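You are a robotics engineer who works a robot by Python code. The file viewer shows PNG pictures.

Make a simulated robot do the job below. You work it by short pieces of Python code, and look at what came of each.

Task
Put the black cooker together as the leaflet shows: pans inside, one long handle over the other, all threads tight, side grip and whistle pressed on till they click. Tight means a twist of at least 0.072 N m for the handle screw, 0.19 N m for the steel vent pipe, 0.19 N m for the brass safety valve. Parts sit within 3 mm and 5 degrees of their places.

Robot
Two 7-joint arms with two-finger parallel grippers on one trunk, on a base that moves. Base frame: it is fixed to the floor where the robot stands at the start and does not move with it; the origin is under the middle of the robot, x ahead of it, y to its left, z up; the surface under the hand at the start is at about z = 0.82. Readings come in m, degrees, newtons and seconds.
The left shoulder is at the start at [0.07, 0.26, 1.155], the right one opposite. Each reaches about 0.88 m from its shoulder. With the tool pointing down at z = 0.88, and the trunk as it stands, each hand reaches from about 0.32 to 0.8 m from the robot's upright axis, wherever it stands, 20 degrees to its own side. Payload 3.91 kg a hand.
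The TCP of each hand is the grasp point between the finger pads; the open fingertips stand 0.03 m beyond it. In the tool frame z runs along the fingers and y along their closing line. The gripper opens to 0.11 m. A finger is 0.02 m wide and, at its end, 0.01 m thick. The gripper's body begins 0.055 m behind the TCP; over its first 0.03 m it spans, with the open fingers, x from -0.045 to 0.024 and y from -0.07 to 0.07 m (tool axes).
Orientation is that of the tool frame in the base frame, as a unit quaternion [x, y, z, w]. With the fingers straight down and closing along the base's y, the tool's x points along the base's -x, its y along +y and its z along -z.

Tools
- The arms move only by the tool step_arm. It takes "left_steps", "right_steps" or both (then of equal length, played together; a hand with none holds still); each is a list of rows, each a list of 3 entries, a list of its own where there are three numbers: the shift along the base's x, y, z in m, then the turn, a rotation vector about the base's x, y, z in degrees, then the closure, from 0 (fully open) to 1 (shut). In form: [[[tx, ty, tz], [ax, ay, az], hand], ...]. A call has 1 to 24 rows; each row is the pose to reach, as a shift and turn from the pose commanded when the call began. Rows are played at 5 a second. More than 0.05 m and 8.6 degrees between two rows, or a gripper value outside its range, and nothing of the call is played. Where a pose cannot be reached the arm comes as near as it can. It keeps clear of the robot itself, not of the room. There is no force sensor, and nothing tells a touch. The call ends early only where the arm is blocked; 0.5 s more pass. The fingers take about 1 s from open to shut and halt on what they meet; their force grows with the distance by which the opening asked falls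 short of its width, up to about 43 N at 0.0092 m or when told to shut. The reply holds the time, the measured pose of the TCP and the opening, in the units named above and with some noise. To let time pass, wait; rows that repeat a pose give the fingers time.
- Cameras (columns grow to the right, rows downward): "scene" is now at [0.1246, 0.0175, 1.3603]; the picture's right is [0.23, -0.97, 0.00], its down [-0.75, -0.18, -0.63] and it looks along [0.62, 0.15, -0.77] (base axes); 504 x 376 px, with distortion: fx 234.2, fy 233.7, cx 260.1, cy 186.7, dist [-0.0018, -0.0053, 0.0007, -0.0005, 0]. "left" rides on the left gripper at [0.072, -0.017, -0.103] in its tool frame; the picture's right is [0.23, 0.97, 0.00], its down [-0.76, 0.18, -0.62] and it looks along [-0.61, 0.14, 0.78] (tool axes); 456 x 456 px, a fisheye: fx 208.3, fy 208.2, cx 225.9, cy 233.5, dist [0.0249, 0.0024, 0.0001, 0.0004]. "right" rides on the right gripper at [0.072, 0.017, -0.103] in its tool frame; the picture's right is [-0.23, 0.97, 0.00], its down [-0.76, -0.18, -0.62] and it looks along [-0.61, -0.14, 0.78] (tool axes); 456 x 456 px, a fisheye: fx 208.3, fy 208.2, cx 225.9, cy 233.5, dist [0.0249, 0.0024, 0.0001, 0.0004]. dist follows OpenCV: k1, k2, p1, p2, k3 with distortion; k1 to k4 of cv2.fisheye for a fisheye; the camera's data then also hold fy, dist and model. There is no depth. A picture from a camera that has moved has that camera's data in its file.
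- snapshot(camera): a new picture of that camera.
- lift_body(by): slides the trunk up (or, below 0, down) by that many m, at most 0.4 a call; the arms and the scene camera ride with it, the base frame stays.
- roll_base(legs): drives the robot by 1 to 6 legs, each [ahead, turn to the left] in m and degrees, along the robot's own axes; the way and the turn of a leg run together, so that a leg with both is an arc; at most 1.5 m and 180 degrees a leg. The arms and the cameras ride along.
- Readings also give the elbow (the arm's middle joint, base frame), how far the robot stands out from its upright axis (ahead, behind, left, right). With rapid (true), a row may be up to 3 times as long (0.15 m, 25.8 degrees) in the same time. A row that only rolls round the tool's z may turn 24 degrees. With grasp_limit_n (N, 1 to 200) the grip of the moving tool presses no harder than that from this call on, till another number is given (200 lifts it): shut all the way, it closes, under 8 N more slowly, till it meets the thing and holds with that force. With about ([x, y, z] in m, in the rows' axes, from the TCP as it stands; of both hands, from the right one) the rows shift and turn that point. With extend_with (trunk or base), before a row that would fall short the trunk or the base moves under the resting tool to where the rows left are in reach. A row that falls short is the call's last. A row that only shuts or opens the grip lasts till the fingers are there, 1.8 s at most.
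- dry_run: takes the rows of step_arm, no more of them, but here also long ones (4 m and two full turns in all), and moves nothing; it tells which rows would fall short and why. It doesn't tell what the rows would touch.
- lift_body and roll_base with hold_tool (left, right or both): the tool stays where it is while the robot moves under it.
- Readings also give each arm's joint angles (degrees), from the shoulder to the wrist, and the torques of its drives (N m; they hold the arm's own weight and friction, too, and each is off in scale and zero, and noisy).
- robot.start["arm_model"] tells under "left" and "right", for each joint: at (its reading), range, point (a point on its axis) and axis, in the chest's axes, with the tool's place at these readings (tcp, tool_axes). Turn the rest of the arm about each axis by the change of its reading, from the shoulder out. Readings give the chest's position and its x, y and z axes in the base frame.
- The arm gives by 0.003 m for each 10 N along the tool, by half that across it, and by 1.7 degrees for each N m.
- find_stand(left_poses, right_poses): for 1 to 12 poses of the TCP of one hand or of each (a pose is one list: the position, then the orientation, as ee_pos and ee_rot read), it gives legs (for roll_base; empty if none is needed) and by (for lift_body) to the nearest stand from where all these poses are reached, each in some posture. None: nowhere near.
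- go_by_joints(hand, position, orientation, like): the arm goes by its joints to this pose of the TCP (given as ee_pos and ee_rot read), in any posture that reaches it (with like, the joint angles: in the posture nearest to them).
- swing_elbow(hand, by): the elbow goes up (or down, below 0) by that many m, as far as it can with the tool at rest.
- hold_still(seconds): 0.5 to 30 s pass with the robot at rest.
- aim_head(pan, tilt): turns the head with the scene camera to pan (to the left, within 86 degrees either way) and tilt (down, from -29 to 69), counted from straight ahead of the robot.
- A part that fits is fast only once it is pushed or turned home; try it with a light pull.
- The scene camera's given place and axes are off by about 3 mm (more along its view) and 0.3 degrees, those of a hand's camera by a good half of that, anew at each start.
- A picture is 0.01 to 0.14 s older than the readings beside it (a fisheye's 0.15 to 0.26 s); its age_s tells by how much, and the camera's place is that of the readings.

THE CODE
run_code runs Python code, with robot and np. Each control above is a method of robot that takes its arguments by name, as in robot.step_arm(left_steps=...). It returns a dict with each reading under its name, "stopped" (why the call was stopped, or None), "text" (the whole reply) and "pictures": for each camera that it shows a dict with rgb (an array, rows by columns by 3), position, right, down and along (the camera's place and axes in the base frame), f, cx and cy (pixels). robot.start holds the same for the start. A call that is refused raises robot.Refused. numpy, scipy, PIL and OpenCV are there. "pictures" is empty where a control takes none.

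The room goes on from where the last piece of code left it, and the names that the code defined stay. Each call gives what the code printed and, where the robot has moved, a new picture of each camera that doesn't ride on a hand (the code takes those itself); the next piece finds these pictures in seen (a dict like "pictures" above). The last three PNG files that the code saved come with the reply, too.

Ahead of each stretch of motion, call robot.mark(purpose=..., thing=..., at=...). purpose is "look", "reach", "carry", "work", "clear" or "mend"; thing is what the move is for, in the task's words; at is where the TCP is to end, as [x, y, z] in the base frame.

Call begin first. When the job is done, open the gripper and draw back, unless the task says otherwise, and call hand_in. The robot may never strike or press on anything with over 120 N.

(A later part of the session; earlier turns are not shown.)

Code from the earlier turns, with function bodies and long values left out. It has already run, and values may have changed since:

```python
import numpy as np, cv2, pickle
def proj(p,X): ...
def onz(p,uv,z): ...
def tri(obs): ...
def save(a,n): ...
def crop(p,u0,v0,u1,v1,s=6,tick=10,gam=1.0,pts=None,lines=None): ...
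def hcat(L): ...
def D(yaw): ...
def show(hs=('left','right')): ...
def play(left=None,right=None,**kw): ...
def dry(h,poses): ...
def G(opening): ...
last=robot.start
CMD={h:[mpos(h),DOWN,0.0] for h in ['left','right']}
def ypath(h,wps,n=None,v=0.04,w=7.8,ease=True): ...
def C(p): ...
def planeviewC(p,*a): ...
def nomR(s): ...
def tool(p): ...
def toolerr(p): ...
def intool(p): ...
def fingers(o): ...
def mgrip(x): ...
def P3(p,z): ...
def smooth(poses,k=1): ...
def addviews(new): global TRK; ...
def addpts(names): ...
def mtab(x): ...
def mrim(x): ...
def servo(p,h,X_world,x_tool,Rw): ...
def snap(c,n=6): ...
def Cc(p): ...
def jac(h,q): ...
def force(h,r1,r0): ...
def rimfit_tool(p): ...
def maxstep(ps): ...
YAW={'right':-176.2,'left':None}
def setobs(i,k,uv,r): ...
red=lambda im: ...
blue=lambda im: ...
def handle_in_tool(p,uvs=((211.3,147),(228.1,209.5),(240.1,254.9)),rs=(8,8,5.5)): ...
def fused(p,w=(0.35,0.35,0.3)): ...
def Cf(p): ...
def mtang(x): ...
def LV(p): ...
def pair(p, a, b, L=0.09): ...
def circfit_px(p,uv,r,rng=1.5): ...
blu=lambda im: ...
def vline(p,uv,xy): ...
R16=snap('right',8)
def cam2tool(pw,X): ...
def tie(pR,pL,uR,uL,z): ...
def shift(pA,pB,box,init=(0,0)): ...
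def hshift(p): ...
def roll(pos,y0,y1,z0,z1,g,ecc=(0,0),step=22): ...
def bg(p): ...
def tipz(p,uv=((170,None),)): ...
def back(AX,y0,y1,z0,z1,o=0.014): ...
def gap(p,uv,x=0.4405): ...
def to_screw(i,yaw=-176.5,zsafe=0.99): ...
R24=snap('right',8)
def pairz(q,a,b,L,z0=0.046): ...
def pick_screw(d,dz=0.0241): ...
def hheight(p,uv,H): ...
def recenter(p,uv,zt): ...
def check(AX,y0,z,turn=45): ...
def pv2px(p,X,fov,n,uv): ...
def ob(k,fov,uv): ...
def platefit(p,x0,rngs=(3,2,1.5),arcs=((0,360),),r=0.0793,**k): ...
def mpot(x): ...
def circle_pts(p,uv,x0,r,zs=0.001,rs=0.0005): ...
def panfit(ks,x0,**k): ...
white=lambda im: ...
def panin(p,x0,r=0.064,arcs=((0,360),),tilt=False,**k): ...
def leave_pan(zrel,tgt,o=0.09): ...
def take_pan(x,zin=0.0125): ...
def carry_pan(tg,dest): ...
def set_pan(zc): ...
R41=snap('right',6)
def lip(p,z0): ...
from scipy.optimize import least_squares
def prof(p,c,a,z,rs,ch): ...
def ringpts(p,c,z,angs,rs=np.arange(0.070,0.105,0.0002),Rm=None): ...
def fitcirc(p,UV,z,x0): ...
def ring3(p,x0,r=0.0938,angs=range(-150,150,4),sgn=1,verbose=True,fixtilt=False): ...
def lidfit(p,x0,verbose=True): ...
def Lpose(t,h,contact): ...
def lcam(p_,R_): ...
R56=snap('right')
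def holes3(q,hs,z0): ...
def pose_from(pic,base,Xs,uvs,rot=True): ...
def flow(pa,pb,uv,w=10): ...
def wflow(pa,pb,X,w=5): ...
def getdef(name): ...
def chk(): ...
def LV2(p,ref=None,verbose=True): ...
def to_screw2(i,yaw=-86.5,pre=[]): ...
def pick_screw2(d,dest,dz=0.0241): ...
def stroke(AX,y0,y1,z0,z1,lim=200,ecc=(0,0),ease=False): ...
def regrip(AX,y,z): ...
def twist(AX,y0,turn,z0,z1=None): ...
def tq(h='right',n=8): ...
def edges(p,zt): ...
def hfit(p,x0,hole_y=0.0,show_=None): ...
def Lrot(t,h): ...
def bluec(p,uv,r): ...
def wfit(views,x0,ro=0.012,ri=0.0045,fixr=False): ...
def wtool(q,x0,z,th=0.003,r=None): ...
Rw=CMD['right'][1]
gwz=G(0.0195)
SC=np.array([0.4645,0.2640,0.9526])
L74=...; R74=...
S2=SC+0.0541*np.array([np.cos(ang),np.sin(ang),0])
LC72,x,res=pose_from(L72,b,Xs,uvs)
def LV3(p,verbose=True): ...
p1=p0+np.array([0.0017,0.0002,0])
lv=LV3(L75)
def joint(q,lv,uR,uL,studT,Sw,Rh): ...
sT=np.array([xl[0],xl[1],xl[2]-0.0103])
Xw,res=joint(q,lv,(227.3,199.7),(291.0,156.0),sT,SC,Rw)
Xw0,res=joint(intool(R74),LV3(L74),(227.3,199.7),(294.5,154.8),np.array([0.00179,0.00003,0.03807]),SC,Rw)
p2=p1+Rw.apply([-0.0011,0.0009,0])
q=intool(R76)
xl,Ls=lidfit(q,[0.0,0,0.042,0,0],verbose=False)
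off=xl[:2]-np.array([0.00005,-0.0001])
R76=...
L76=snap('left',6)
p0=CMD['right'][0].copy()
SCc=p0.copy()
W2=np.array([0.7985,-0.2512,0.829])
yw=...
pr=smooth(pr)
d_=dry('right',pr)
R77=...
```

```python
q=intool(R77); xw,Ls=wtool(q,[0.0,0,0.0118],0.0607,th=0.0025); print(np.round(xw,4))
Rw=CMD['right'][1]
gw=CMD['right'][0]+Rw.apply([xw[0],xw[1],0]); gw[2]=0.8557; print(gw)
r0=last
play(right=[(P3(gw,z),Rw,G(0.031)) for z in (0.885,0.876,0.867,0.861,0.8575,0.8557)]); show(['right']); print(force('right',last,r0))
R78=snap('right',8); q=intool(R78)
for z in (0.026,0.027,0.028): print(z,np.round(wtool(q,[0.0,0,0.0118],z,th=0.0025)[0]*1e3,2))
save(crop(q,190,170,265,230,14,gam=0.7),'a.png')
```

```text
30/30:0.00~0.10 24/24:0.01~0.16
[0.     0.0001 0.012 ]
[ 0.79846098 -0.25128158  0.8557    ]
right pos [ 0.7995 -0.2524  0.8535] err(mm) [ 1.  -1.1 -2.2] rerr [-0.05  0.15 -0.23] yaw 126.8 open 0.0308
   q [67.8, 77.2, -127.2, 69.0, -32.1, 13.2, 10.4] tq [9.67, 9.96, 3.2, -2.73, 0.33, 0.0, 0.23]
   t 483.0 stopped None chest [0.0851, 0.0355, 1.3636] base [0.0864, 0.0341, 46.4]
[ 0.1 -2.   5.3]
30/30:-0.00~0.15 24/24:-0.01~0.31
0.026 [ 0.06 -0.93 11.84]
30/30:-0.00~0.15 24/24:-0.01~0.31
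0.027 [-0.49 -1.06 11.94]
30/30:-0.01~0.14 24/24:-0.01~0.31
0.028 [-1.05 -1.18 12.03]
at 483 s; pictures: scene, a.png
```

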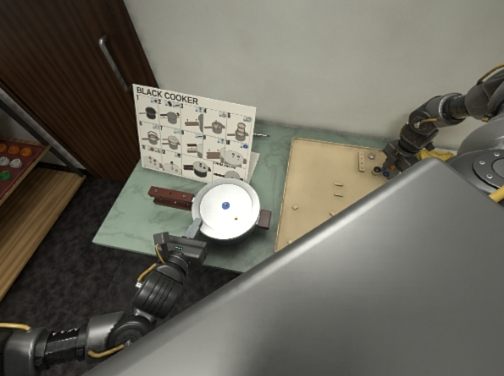

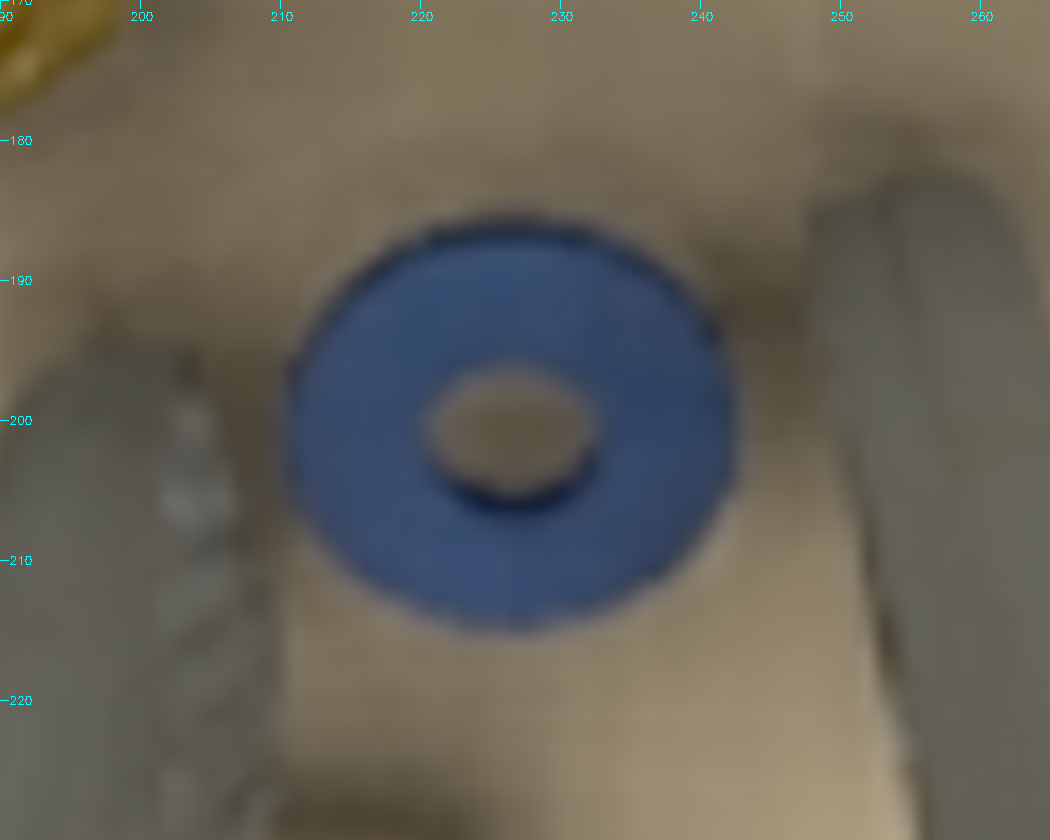

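```python
gw2=gw+Rw.apply([-0.0003,-0.0007,0])
play(right=[(gw2,Rw,G(0.026)),(gw2,Rw,gwz),(gw2,Rw,gwz)]); show(['right'])
ang=np.radians(92.9+138.9); S2c=SCc+0.0541*np.array([np.cos(ang),np.sin(ang),0])
if last['right_opening']<0.0245 and not last['stopped']:
    robot.mark(purpose='carry',thing='blue washer',at=P3(S2c,0.973).tolist())
    play(right=[(P3(gw2,z),Rw,gwz) for z in (0.861,0.875,0.895)]+[(P3(gw2+[-0.005,0.006,0],0.915),Rw,gwz)]); print(last['right_opening'])
    R79=snap('right',8); q=intool(R79)
    for z in (0.027,0.028): print(z,np.round(wtool(q,[0.0,0,0.0118],z,th=0.0025)[0]*1e3,2))
    save(crop(q,190,170,265,230,12,gam=0.7),'a.png')
```

```text
right pos [ 0.7988 -0.2505  0.8546] err(mm) [-0.   0.1 -1.1] rerr [ 0.05  0.1  -0.23] yaw 126.8 open 0.0225
   q [67.9, 77.1, -127.1, 69.0, -32.1, 13.1, 10.4] tq [8.76, 10.06, 3.08, -2.57, 0.14, 0.14, 0.22]
   t 484.3 stopped None chest [0.0852, 0.0355, 1.3636] base [0.0864, 0.0341, 46.4]
0.0225
27/30:-0.01~0.34 24/24:-0.01~0.15
0.027 [-1.01 -0.36 12.  ]
27/30:-0.00~0.33 24/24:-0.02~0.15
0.028 [-1.57 -0.48 12.1 ]
at 486 s; pictures: scene, a.png
```

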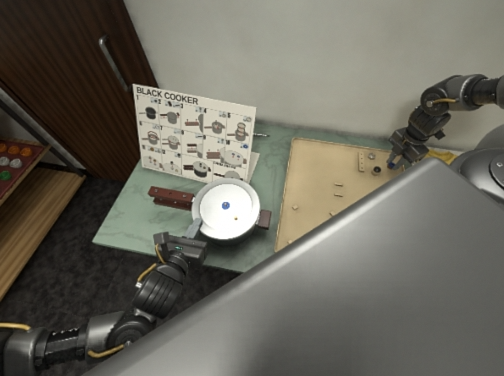

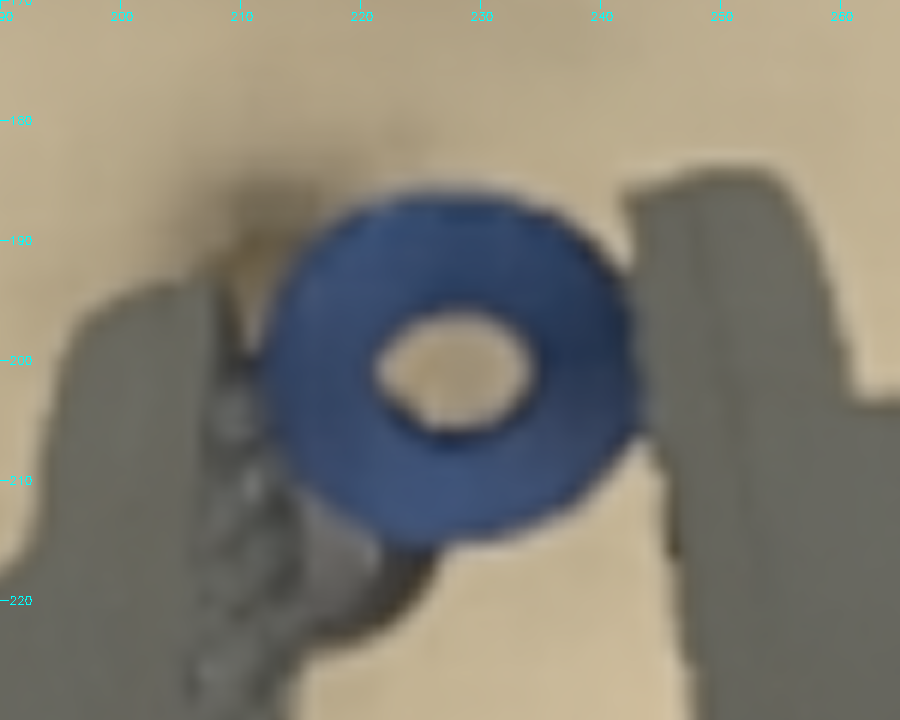

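```python
yw2=-222; Rw=D(yw2); wT=np.array([-0.0011,-0.0002,0])
hvS=P3(S2c-Rw.apply(wT),0.985)
pr,yw=ypath('right',[(np.array([0.70,-0.11,0.962]),-230,gwz),(np.array([0.55,0.10,0.995]),-224,gwz),(P3(hvS+[0.012,-0.012,0],0.997),yw2,gwz),(P3(hvS,0.989),yw2,gwz),(hvS,yw2,gwz)],v=0.04)
pr=smooth(pr)+[(hvS,Rw,gwz)]; d_=dry('right',pr); print(len(pr),maxstep(pr),d_); print(np.round([p[0] for p in pr[-5:]],4))
if d_=='every row is in reach':
    play(right=pr[:-1]); YAW['right']=yw; show(['right','left'])
    R80=snap('right',8); L80=snap('left',8); lv=LV3(L80)
    save(hcat([crop(R80,200,172,255,222,14,gam=0.7),crop(lv,305,170,360,220,14,gam=0.8,pts=[S2])]),'a.png')
```

```text
18 (np.float64(0.039), 0.9) every row is in reach
[[0.4901 0.1604 0.9961]
 [0.4639 0.1868 0.996 ]
 [0.4435 0.2073 0.9928]
 [0.4313 0.2195 0.985 ]
 [0.4313 0.2195 0.985 ]]
right pos [0.4317 0.2197 0.9825] err(mm) [ 0.4  0.2 -2.5] rerr [-0.04 -0.11 -0.2 ] yaw 137.8 open 0.0225
   q [88.2, 14.4, -115.8, 122.6, -68.5, -15.3, 104.2] tq [19.41, 1.32, 6.05, 1.27, 0.26, 0.08, 0.19]
left pos [0.3716 0.3171 0.9623] err(mm) [-1.1 -0.7  4.5] rerr [ 0.22 -0.72  0.02] yaw -177.4 open 0.0003
   q [43.6, 23.0, -117.8, 115.1, 55.5, -42.5, -150.1] tq [11.86, 2.0, 3.5, 4.7, 0.09, -0.17, 0.11]
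   t 489.9 stopped None chest [0.0846, 0.0347, 1.3644] base [0.0864, 0.0341, 46.4]
shift [[0.29, 0.14], [0.21, 0.07], [0.33, 0.22]]
at 490 s; pictures: scene, a.png
```

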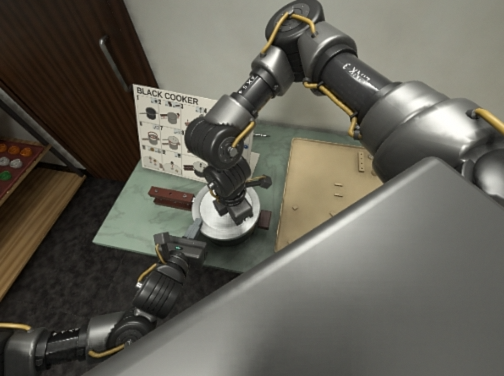

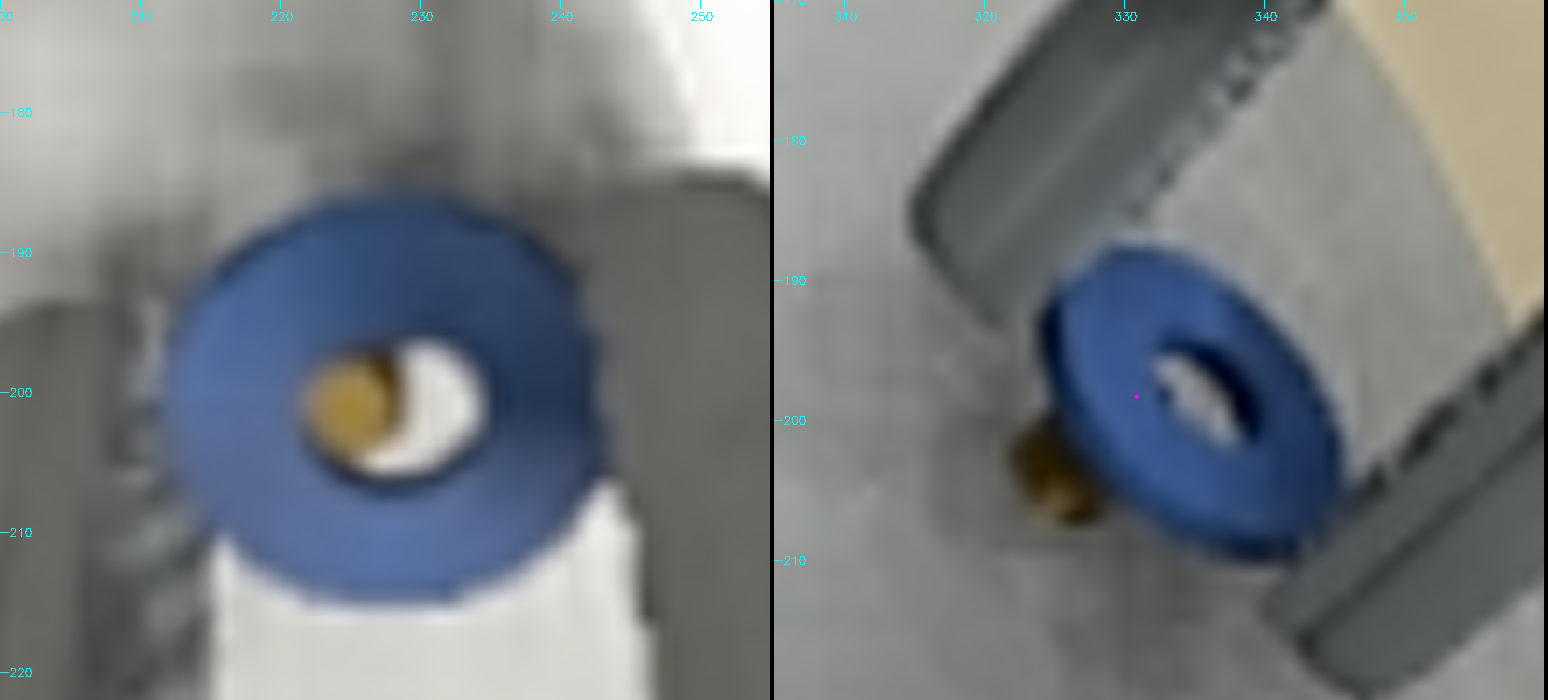

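```python
q=intool(R80)
def joint2(q,lv,XT,uStud,uL,Sw,Rh,z0=0.032):
    """XT: part point in tool frame; stud top px in right view; part px in left view"""
    f=lambda S:np.r_[proj(q,np.array([S]))[0]-uStud,proj(lv,np.array([Sw+Rh.apply(XT-S)]))[0]-uL]
    s=least_squares(f,[0,0,z0]); return s.x,s.fun.round(2)
XT=onz(q,(227.9,201.7),0.0273); print((XT*1e3).round(2))
S2v=onz(LC72,(330.0,198.2),0.9526)
ST,res=joint2(q,lv,XT,(224.4,201.3),(335.8,198.3),S2v,Rw); print((ST*1e3).round(2),res)
xl,_=lidfit(q,np.r_[Rw.inv().apply(SCc-CMD['right'][0])[:2],0.042,0,0]); print(np.round(xl[:3]*1e3,2),np.round(xl[3:],2))
```

```text
[-1.05 -0.15 27.3 ]
[-2.27 -3.36 31.17] [-0.36  0.08 -0.27 -0.35]
69/70:-0.00~0.30 40/40:0.01~0.13
[ -6.01 -56.51  42.42] [0.09 0.06]
at 490 s; pictures: none, as the robot has not moved
```

```python
p0=CMD['right'][0].copy(); p1=p0+Rw.apply([-0.0014,-0.0031,0])
play(right=[(P3(p0+0.65*(p1-p0),0.9853),Rw,gwz),(P3(p1,0.985),Rw,gwz)])
R81=snap('right',6); q=intool(R81)
xl2,_=lidfit(q,[xl[0]+0.0014,xl[1]+0.0031,0.0425,0,0],verbose=False); dl=xl2[:3]-xl[:3]; print((dl*1e3).round(2))
off=np.array([-0.0025,-0.0034])+dl[:2]-XT[:2]; print('off',(off*1e3).round(2))
R82=R81
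if np.linalg.norm(off)<0.0009:
    p3=p1+Rw.apply([0.7*off[0],0.7*off[1],0]); zs=0.985-(xl2[2]-0.0312); print(zs)
    r0=last
    play(right=[(P3(p3,z),Rw,gwz) for z in (0.9835,0.981,0.978,0.9755,zs)]); show(['right']); print(force('right',last,r0))
    R82=snap('right',6)
L82=snap('left',6)
save(hcat([crop(R81,205,178,250,222,12,gam=0.7),crop(R82,205,178,250,222,12,gam=0.7),crop(L82,305,178,350,222,12,gam=0.8)]),'a.png')
```

```text
[1.37 2.43 0.31]
off [-0.08 -0.83]
0.9734744620810238
right pos [0.4323 0.2233 0.972 ] err(mm) [-0.4  0.  -1.5] rerr [-0.04 -0.11 -0.2 ] yaw 137.8 open 0.0225
   q [86.8, 14.3, -116.2, 120.4, -67.9, -16.1, 102.1] tq [19.73, 1.33, 6.12, 0.79, 0.24, 0.1, 0.21]
   t 491.8 stopped None chest [0.0845, 0.0346, 1.3644] base [0.0864, 0.0341, 46.4]
[ 0.5  0.2 -0.4]
at 492 s; pictures: scene, a.png
```

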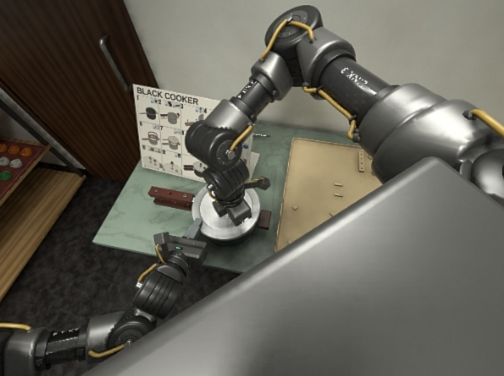

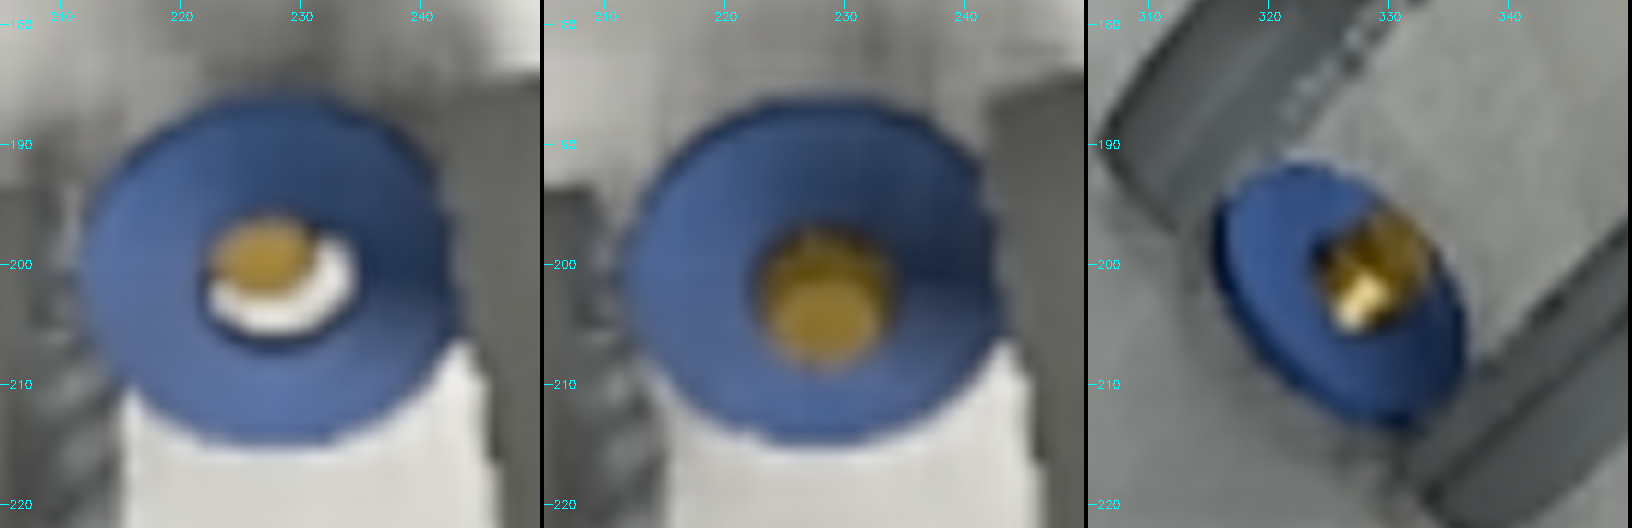

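```python
S2c=CMD['right'][0]+Rw.apply([-0.001,0,0]); print(S2c,SCc)
save(hcat([crop(R77,160,120,215,175,12,gam=0.8),crop(R56,160,0,215,55,12,gam=0.8),crop(R16,325,97,380,152,12,gam=0.8)]),'a.png')
save(hcat([crop(R77,110,182,165,237,12,gam=0.8),crop(R24,242,92,297,147,12,gam=0.8),crop(R41,360,100,415,155,12,gam=0.8)]),'b.png')
save(hcat([crop(R77,190,197,245,252,12,gam=0.6),crop(R56,97,82,152,137,12,gam=0.6),crop(R41,360,170,415,225,12,gam=0.6)]),'c.png')
```

```text
[0.4319664  0.22392601 0.97347446] [0.46410164 0.26294826 0.97319461]
at 492 s; pictures: a.png, b.png, c.png
```

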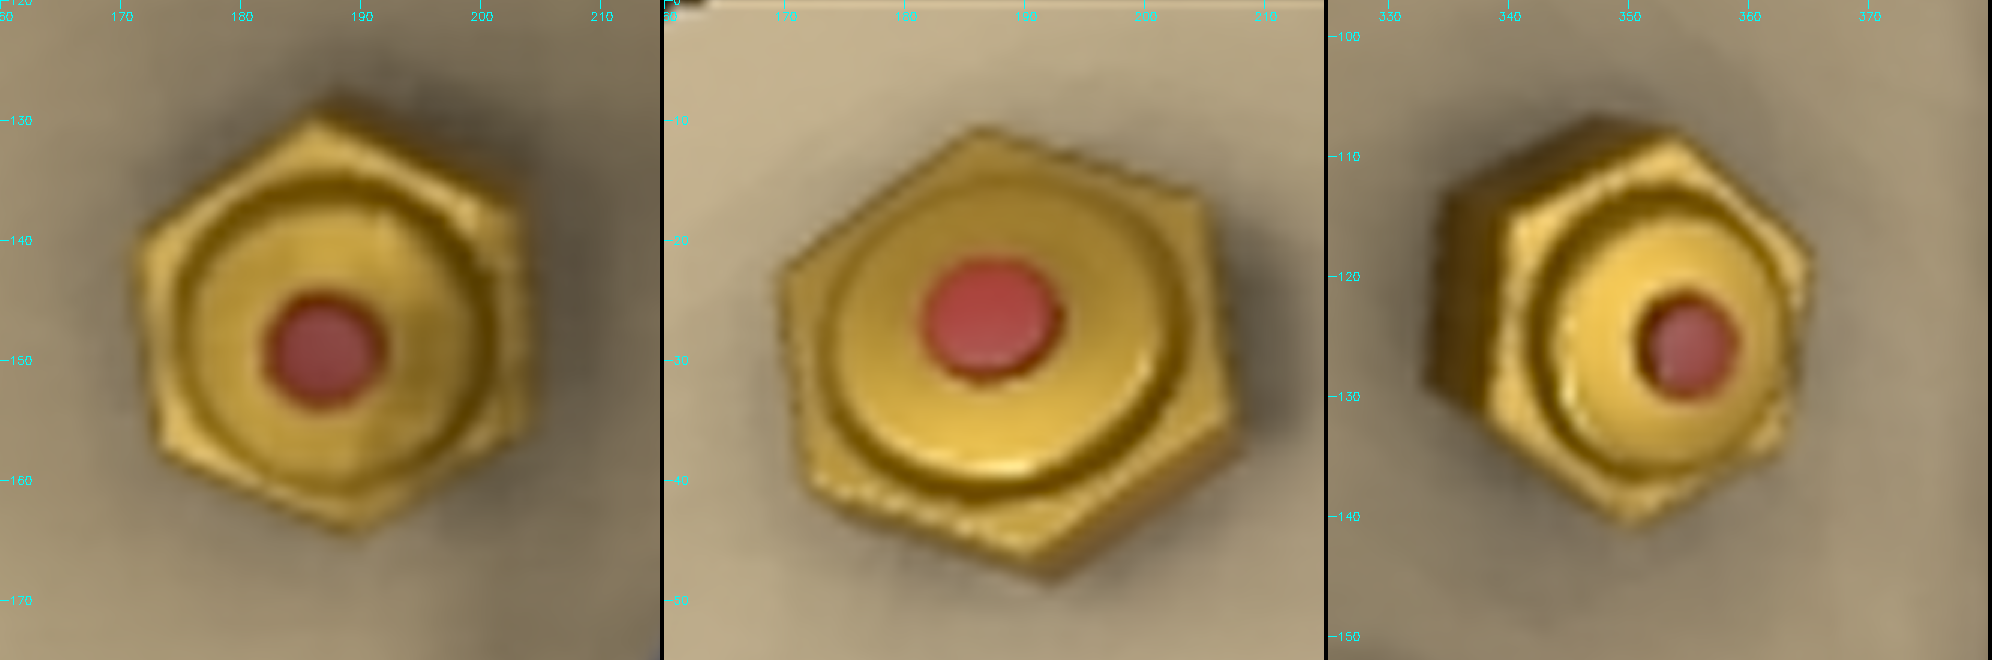

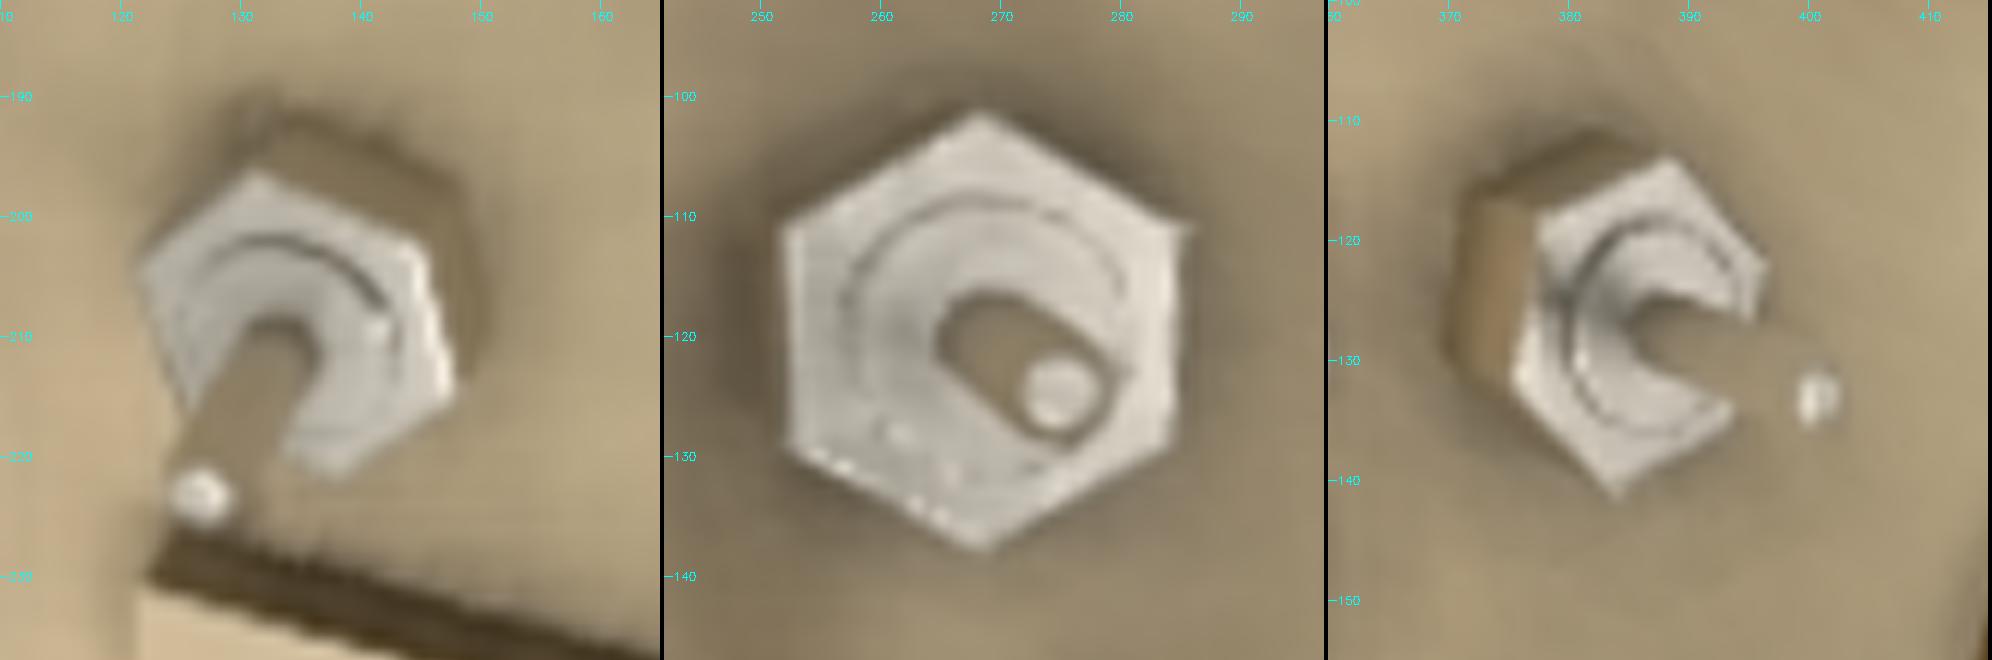

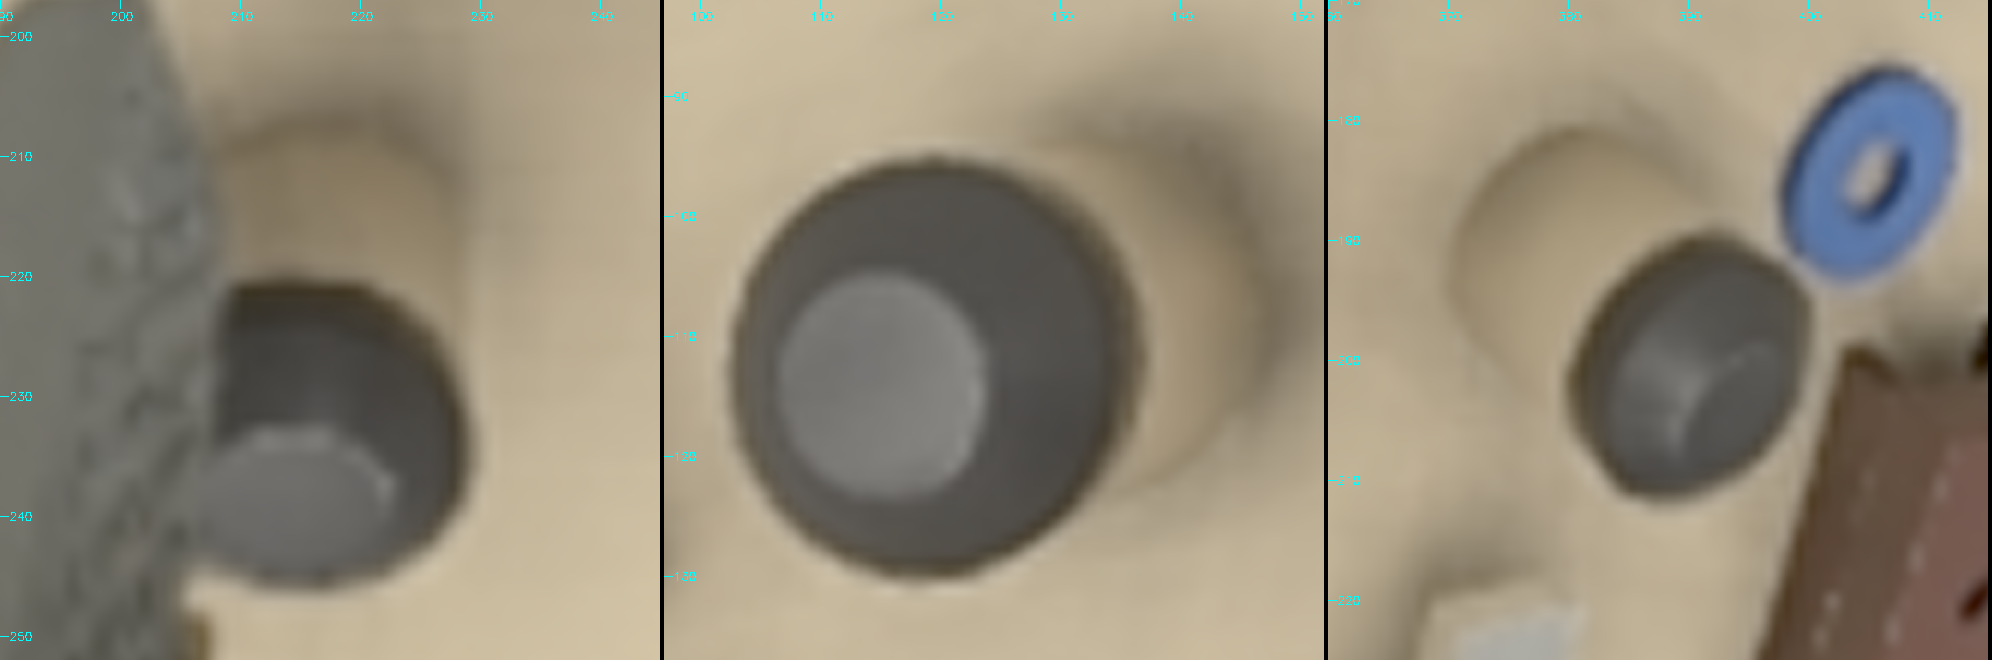

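```python
v77,v56,v16,v24,v41=[Cf(p) for p in (R77,R56,R16,R24,R41)]
def hexfit(obs,x0,fixz=None):
    def corners(x): 
        a=np.radians(x[4]+60*np.arange(6)); return np.c_[x[0]+x[3]*np.cos(a),x[1]+x[3]*np.sin(a),np.full(6,x[2] if fixz is None else fixz)]
    def f(x):
        out=[]
        for v,uvs in obs:
            P=proj(v,corners(x))
            for u in uvs: dd=P-u; out+=list(dd[np.argmin(np.linalg.norm(dd,axis=1))])
        return np.array(out)
    best=min((least_squares(f,np.r_[x0[:4],a0],x_scale=[.001]*4+[1]) for a0 in (0,20,40)),key=lambda s:s.cost)
    x=best.x; x[4]%=60
    print('c',np.round(x[:3],4),'AF',round(x[3]*np.sqrt(3)*1e3,2),'corner angle',round(x[4],1),'rms',round(float(np.sqrt(np.mean(best.fun**2))),2)); return x
xv=hexfit([(v77,[(186.3,129.8),(171.2,139.8),(173.3,157.8),(189.5,165),(203,137.6)]),(v56,[(186.3,10.4),(169.3,22.5),(171.8,40.5),(190.5,46.8),(204.8,16),(207.5,34.8)]),(v16,[(353.8,108.2),(340,115.2),(338,131.8),(350,141.5),(365.7,118.3),(363,134.5)])],[0.8397,-0.2698,0.836,0.014,0])
print('red top',tri([(v77,(186.8,149.5)),(v56,(186.8,26.2)),(v16,(355.2,125.8))]))
xp=hexfit([(v77,[(131.2,196),(121.2,204.5),(144.8,202.2),(148,215.3),(138,222.4)]),(v24,[(268.3,101),(251.6,110.8),(252,129.4),(268.3,138.2),(284.3,128.8),(285.2,110.6)]),(v41,[(388.5,112.8),(377.5,117.8),(375,132.2),(384,141.8),(396.8,122)])],[0.866,-0.20,0.836,0.015,0])
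print('pipe top',tri([(v77,(126.8,223.4)),(v24,(274.9,124.8)),(v41,(400.9,133.1))]))
print('pipe base',tri([(v77,(133,212)),(v24,(269,120.5)),(v41,(388.5,127.8))]))
print('hex bottom corner',onz(v41,(371.5,115.5),0.826),onz(v41,(377.5,117.8),xp[2]))
print('whistle top',tri([(v77,(214.5,238.3)),(v56,(115.2,114.0)),(v41,(393.3,204.2))]))
```

```text
c [ 0.8392 -0.2694  0.8378] AF 24.98 corner angle 54.9 rms 0.31
red top (array([ 0.83929064, -0.26930238,  0.84263905]), [0.45, 0.29, 0.21])
c [ 0.869  -0.1956  0.8373] AF 25.06 corner angle 54.3 rms 0.36
pipe top (array([ 0.86883676, -0.19557208,  0.85896187]), [0.18, 0.65, 0.66])
pipe base (array([ 0.86926869, -0.19533699,  0.84106005]), [0.12, 0.7, 0.45])
hex bottom corner [ 0.87817787 -0.18481081  0.826     ] [ 0.8780156  -0.18370783  0.83729739]
whistle top (array([ 0.79205015, -0.20873458,  0.85642198]), [0.49, 0.02, 0.41])
at 492 s; pictures: none, as the robot has not moved
```

```python
p0=CMD['right'][0].copy()
robot.mark(purpose='clear',thing='blue washer',at=P3(p0,0.995).tolist())
play(right=[(p0,Rw,G(0.031)),(P3(p0,0.976),Rw,G(0.033)),(P3(p0,0.987),Rw,G(0.033))])
VV=np.array([0.8392,-0.2694,0.8378]); yv=-125.1
pr,yw=ypath('right',[(P3(p0+[0.008,-0.008,0],1.0),-219,G(0.034)),(np.array([0.56,0.09,0.995]),-190,G(0.036)),(np.array([0.72,-0.13,0.962]),-150,G(0.038)),(P3(VV+[-0.010,0.010,0],0.915),yv,G(0.038)),(P3(VV,0.89),yv,G(0.038))],v=0.042)
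pr=smooth(pr); d_=dry('right',pr); print(len(pr),maxstep(pr),d_)
if d_=='every row is in reach':
    robot.mark(purpose='reach',thing='brass safety valve',at=P3(VV,0.857).tolist())
    play(right=pr); YAW['right']=yw; show(['right'])
    R83=snap('right',8); L83=snap('left',8)
    save(crop(R83,190,150,270,225,12,gam=0.8),'a.png'); save(crop(L83,262,138,352,228,10,gam=0.8),'b.png')
```

```text
18 (np.float64(0.04), 6.8) every row is in reach
right pos [ 0.841  -0.27    0.8895] err(mm) [ 1.8 -0.6 -0.5] rerr [ 0.31 -0.1  -0.13] yaw -125.2 open 0.0373
   q [72.4, 77.0, -127.2, 59.8, -38.0, 20.6, -104.2] tq [10.12, 8.79, 3.41, -3.18, 0.24, 0.13, 0.27]
   t 497.8 stopped None chest [0.0855, 0.0366, 1.3634] base [0.0864, 0.0341, 46.4]
at 498 s; pictures: scene, a.png, b.png
```

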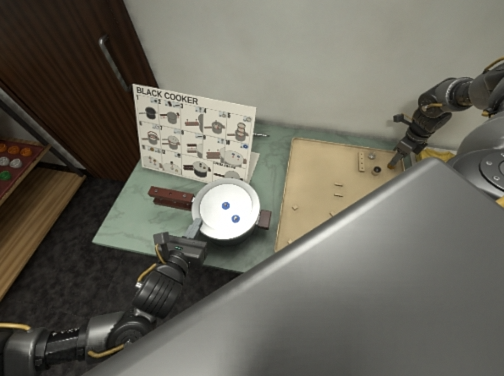

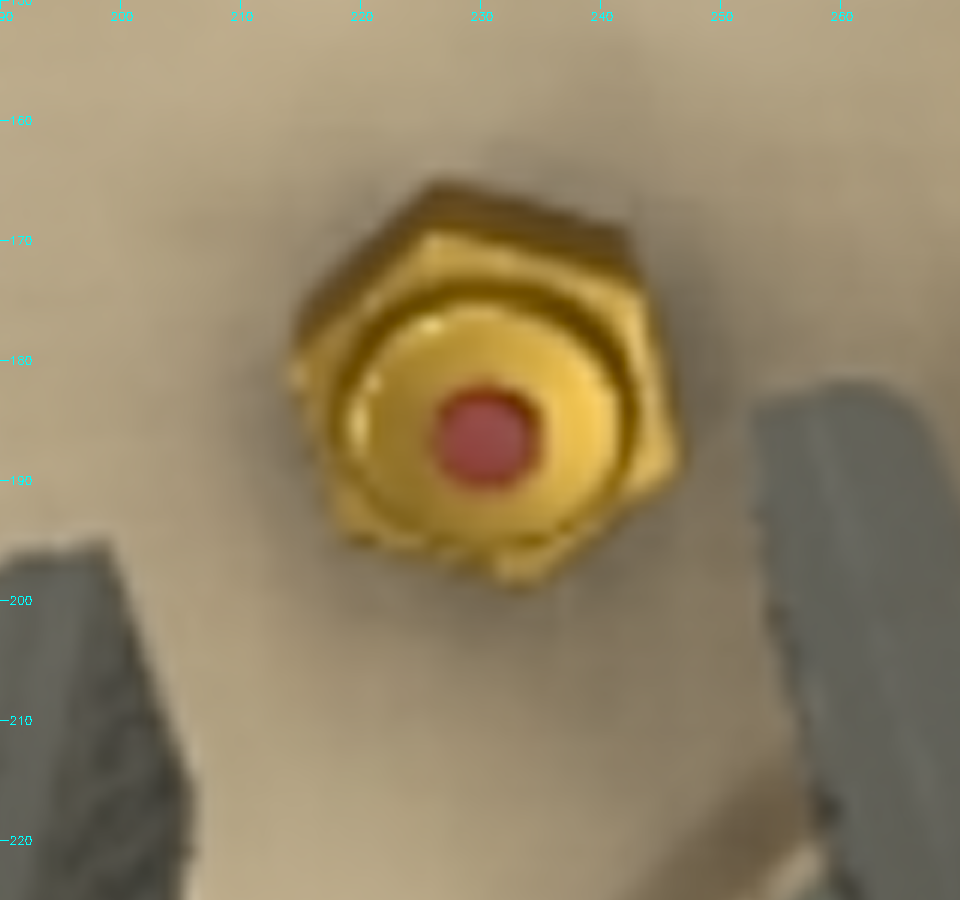

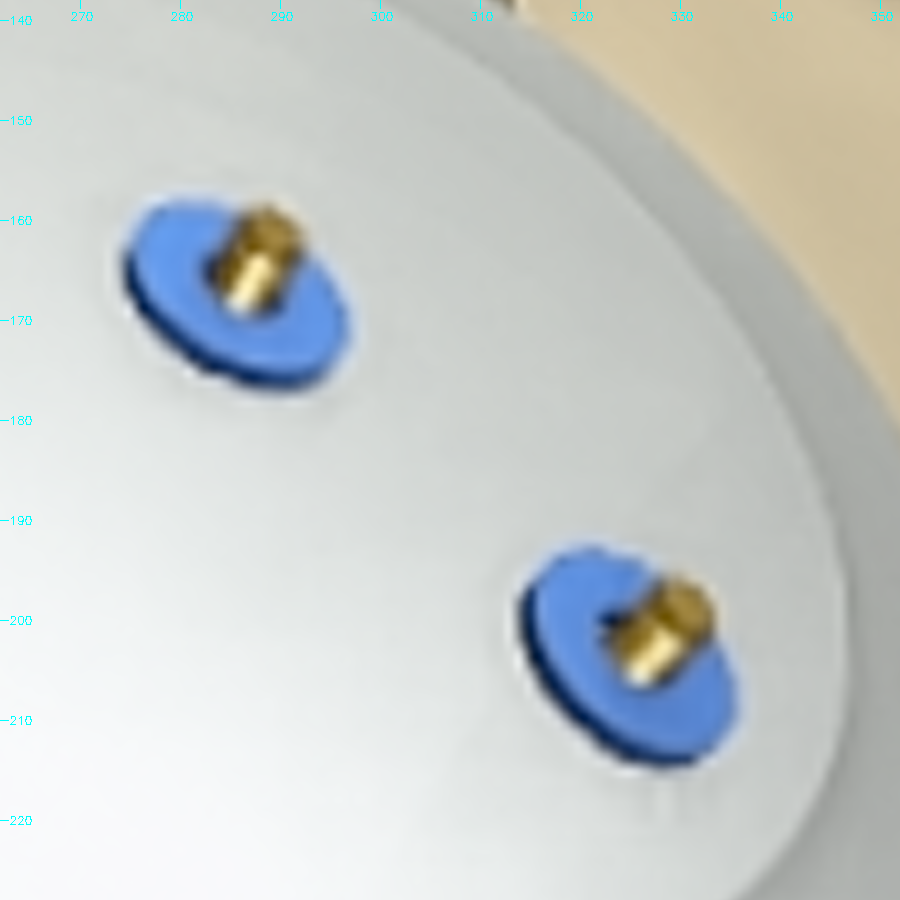

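```python
q=intool(R83)
x=hexfit([(q,[(226.0,169.0),(213.8,181.0),(218,195),(233.8,199.3),(246.9,189.3),(243.4,173.5)])],[0.002,0.002,0.052,0.0144,0],fixz=0.052)
print((onz(q,(230.6,186.8),0.0472)*1e3).round(2))
da=(x[4]+30)%60-30; print('turn',da)
yv2=YAW['right']-da; Rv=D(yv2)
gv=CMD['right'][0]+CMD['right'][1].apply([x[0],x[1],0]); gv[2]=0.8575
play(right=[(P3(gv,z),Rv,G(0.036)) for z in (0.885,0.875,0.866,0.860,0.8575)]); YAW['right']=yv2; show(['right'])
R84=snap('right',8); q=intool(R84)
save(crop(q,190,170,270,245,12,gam=0.8,pts=[[0,0,0.015]]),'a.png')
```

```text
c [ 0.0005  0.0026 -0.4159] AF 24.92 corner angle 59.3 rms 0.26
[ 0.91  2.8  47.2 ]
turn -0.7250301140292521
right pos [ 0.8425 -0.2701  0.8573] err(mm) [ 0.9  0.4 -0.2] rerr [ 0.15 -0.05 -0.19] yaw -124.6 open 0.0363
   q [64.1, 72.3, -126.6, 53.6, -31.1, 24.2, -101.2] tq [9.86, 11.81, 2.4, -3.96, 0.32, 0.12, 0.25]
   t 499.2 stopped None chest [0.0839, 0.035, 1.362] base [0.0864, 0.0341, 46.4]
at 499 s; pictures: scene, a.png
```

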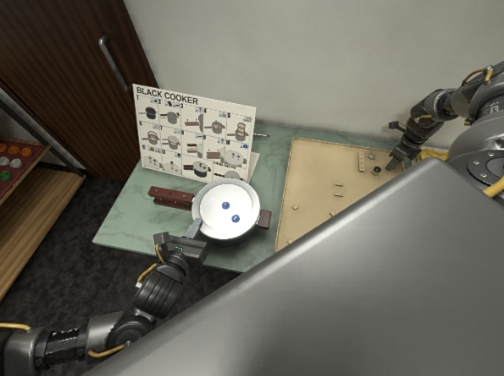

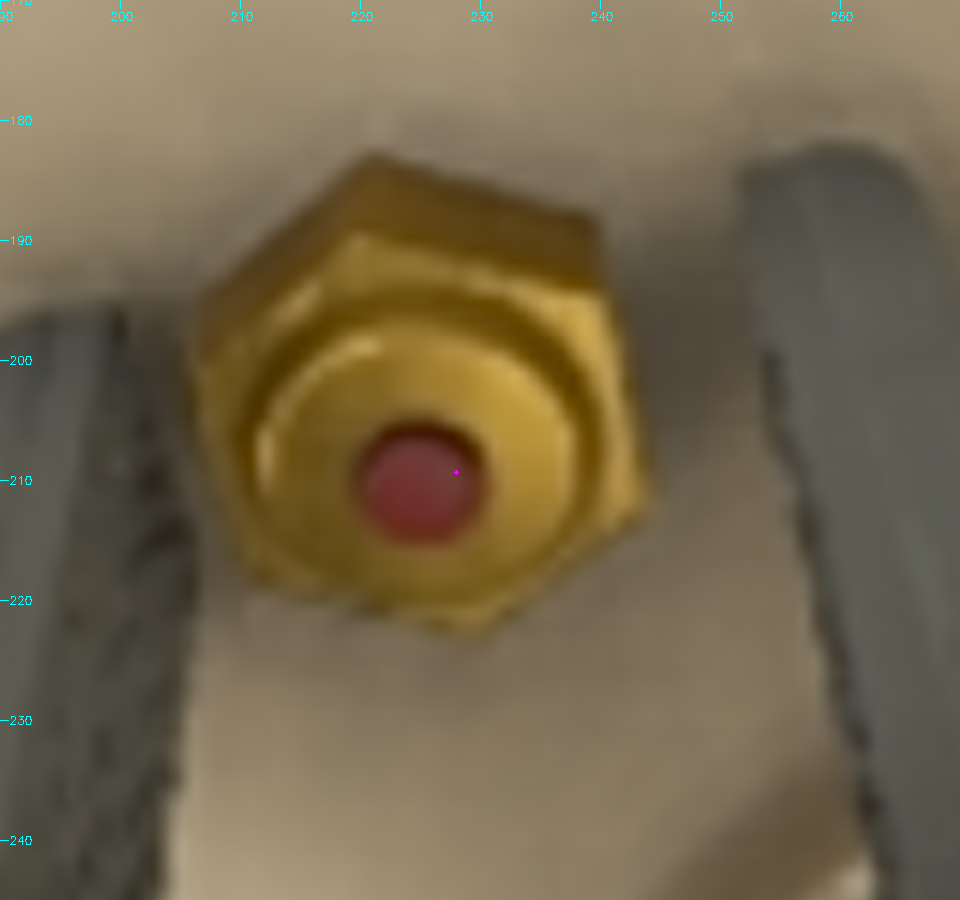

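```python
d=onz(q,(225.0,210.6),0.0148); print((d*1e3).round(2))
gv2=gv+Rv.apply([d[0],0.7*d[1],0]); gV=G(0.019)
play(right=[(gv2,Rv,G(0.031)),(gv2,Rv,gV),(gv2,Rv,gV)]); show(['right'])
robot.mark(purpose='carry',thing='brass safety valve',at=P3(S2c,0.98).tolist())
play(right=[(P3(gv2,z),Rv,gV) for z in (0.863,0.877,0.897)]+[(P3(gv2+[-0.006,0.008,0],0.917),D(yv2+3),gV)]); YAW['right']=yv2+3; print(last['right_opening'])
R85=snap('right',8); q=intool(R85)
save(crop(q,190,170,270,245,12,gam=0.8,pts=[[0,0,0.015]]),'a.png')
```

```text
[-0.42 -2.2  14.8 ]
right pos [ 0.841  -0.2701  0.8564] err(mm) [ 0.9 -0.2 -1.1] rerr [ 0.21 -0.15 -0.19] yaw -124.6 open 0.0243
   q [64.1, 72.6, -126.5, 54.2, -31.0, 23.8, -101.1] tq [9.64, 11.85, 2.37, -4.0, 0.27, 0.14, 0.26]
   t 500.1 stopped None chest [0.084, 0.035, 1.362] base [0.0864, 0.0341, 46.4]
0.0243
at 501 s; pictures: scene, a.png
```

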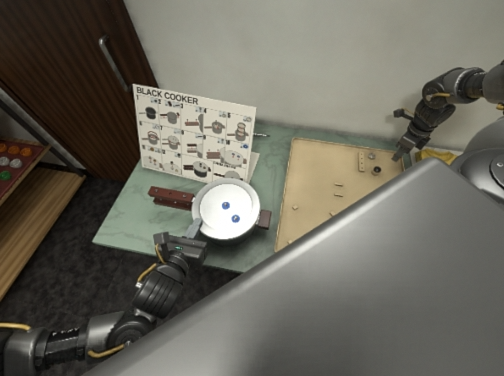

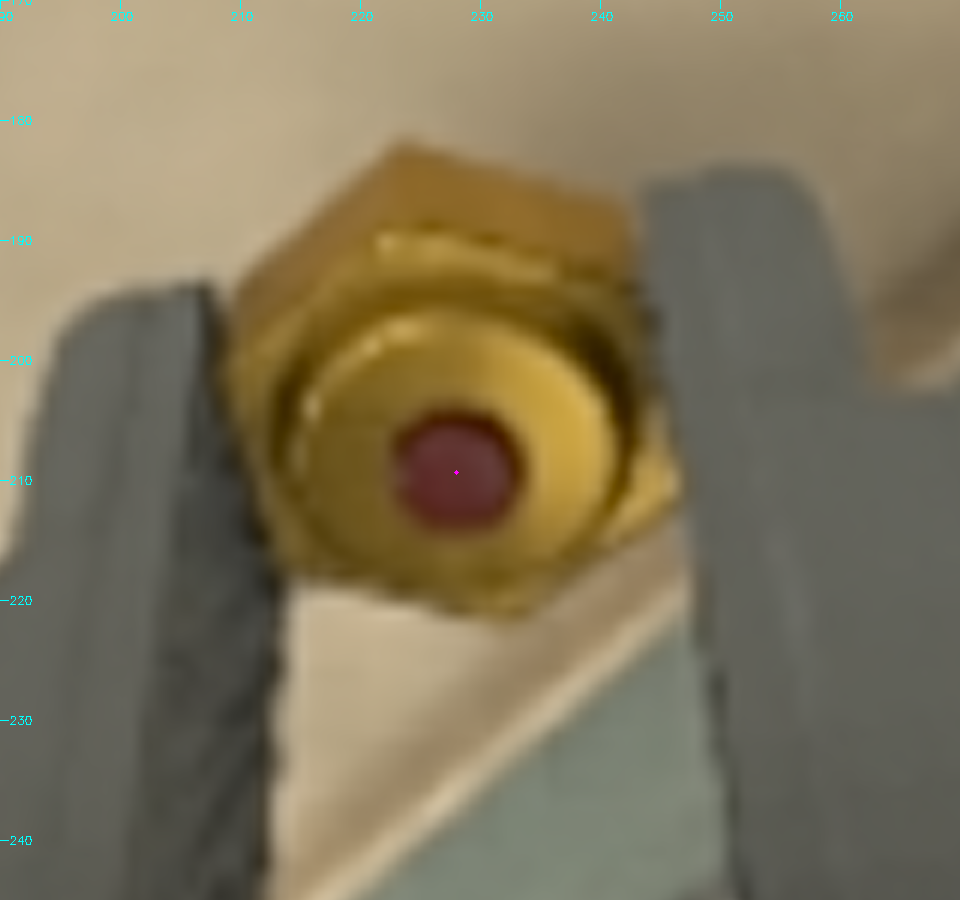

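```python
xl82,_=lidfit(intool(R82),[-0.004,-0.053,0.031,0,0]); s82=onz(intool(R82),(228.3,205.2),xl82[2]-0.0103); print((xl82[:3]*1e3).round(2),(s82*1e3).round(2))
vec2=D(-222.2).apply(s82-xl82[:3]); vec2[2]=0; print(vec2,np.linalg.norm(vec2),np.degrees(np.arctan2(vec2[1],vec2[0])))
hvV=P3(S2c,0.9865)
pr,yw=ypath('right',[(np.array([0.73,-0.14,0.965]),-92,gV),(np.array([0.57,0.07,0.998]),-33,gV),(P3(hvV+[0.018,-0.02,0],1.0),14,gV),(P3(hvV+[0.002,-0.002,0],0.994),20,gV),(hvV,20,gV)],v=0.04,w=8.0)
pr=smooth(pr); d_=dry('right',pr); print(len(pr),maxstep(pr),d_)
if d_=='every row is in reach' and len(pr)<=24:
    play(right=pr); YAW['right']=yw; show(['right','left'])
    R86=snap('right',8); L86=snap('left',8); lv=LV3(L86)
    save(hcat([crop(R86,195,165,260,230,12,gam=0.7),crop(lv,300,165,365,230,12,gam=0.8,pts=[S2v])]),'a.png')
    save(crop(R86,60,20,400,300,3),'b.png')
```

```text
69/70:0.01~0.25 40/40:0.01~0.15
[ -4.05 -53.01  32.94] [-1.320e+00  2.000e-02  2.264e+01]
[-0.03360402 -0.04112297  0.        ] 0.05310676719904642 -129.25429412644604
20 (np.float64(0.039), 7.9) every row is in reach
right pos [0.4324 0.2239 0.9874] err(mm) [ 0.4 -0.   0.9] rerr [ 0.   0.  -0.3] yaw 19.7 open 0.0243
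   q [87.4, 14.6, -114.8, 121.2, -69.0, -15.0, -139.1] tq [19.74, 1.32, 6.25, 1.4, 0.29, 0.09, 0.27]
left pos [0.3716 0.3171 0.9623] err(mm) [-1.1 -0.7  4.5] rerr [ 0.32 -0.72  0.08] yaw -177.6 open 0.0003
   q [43.4, 23.0, -118.0, 114.4, 55.3, -42.0, -149.6] tq [11.35, 2.08, 3.26, 4.69, 0.07, -0.22, 0.04]
   t 506.0 stopped None chest [0.0837, 0.0358, 1.369] base [0.0864, 0.0341, 46.4]
shift [[0.64, 0.02], [0.55, -0.12], [0.81, 0.1]]
at 506 s; pictures: scene, a.png, b.png
```

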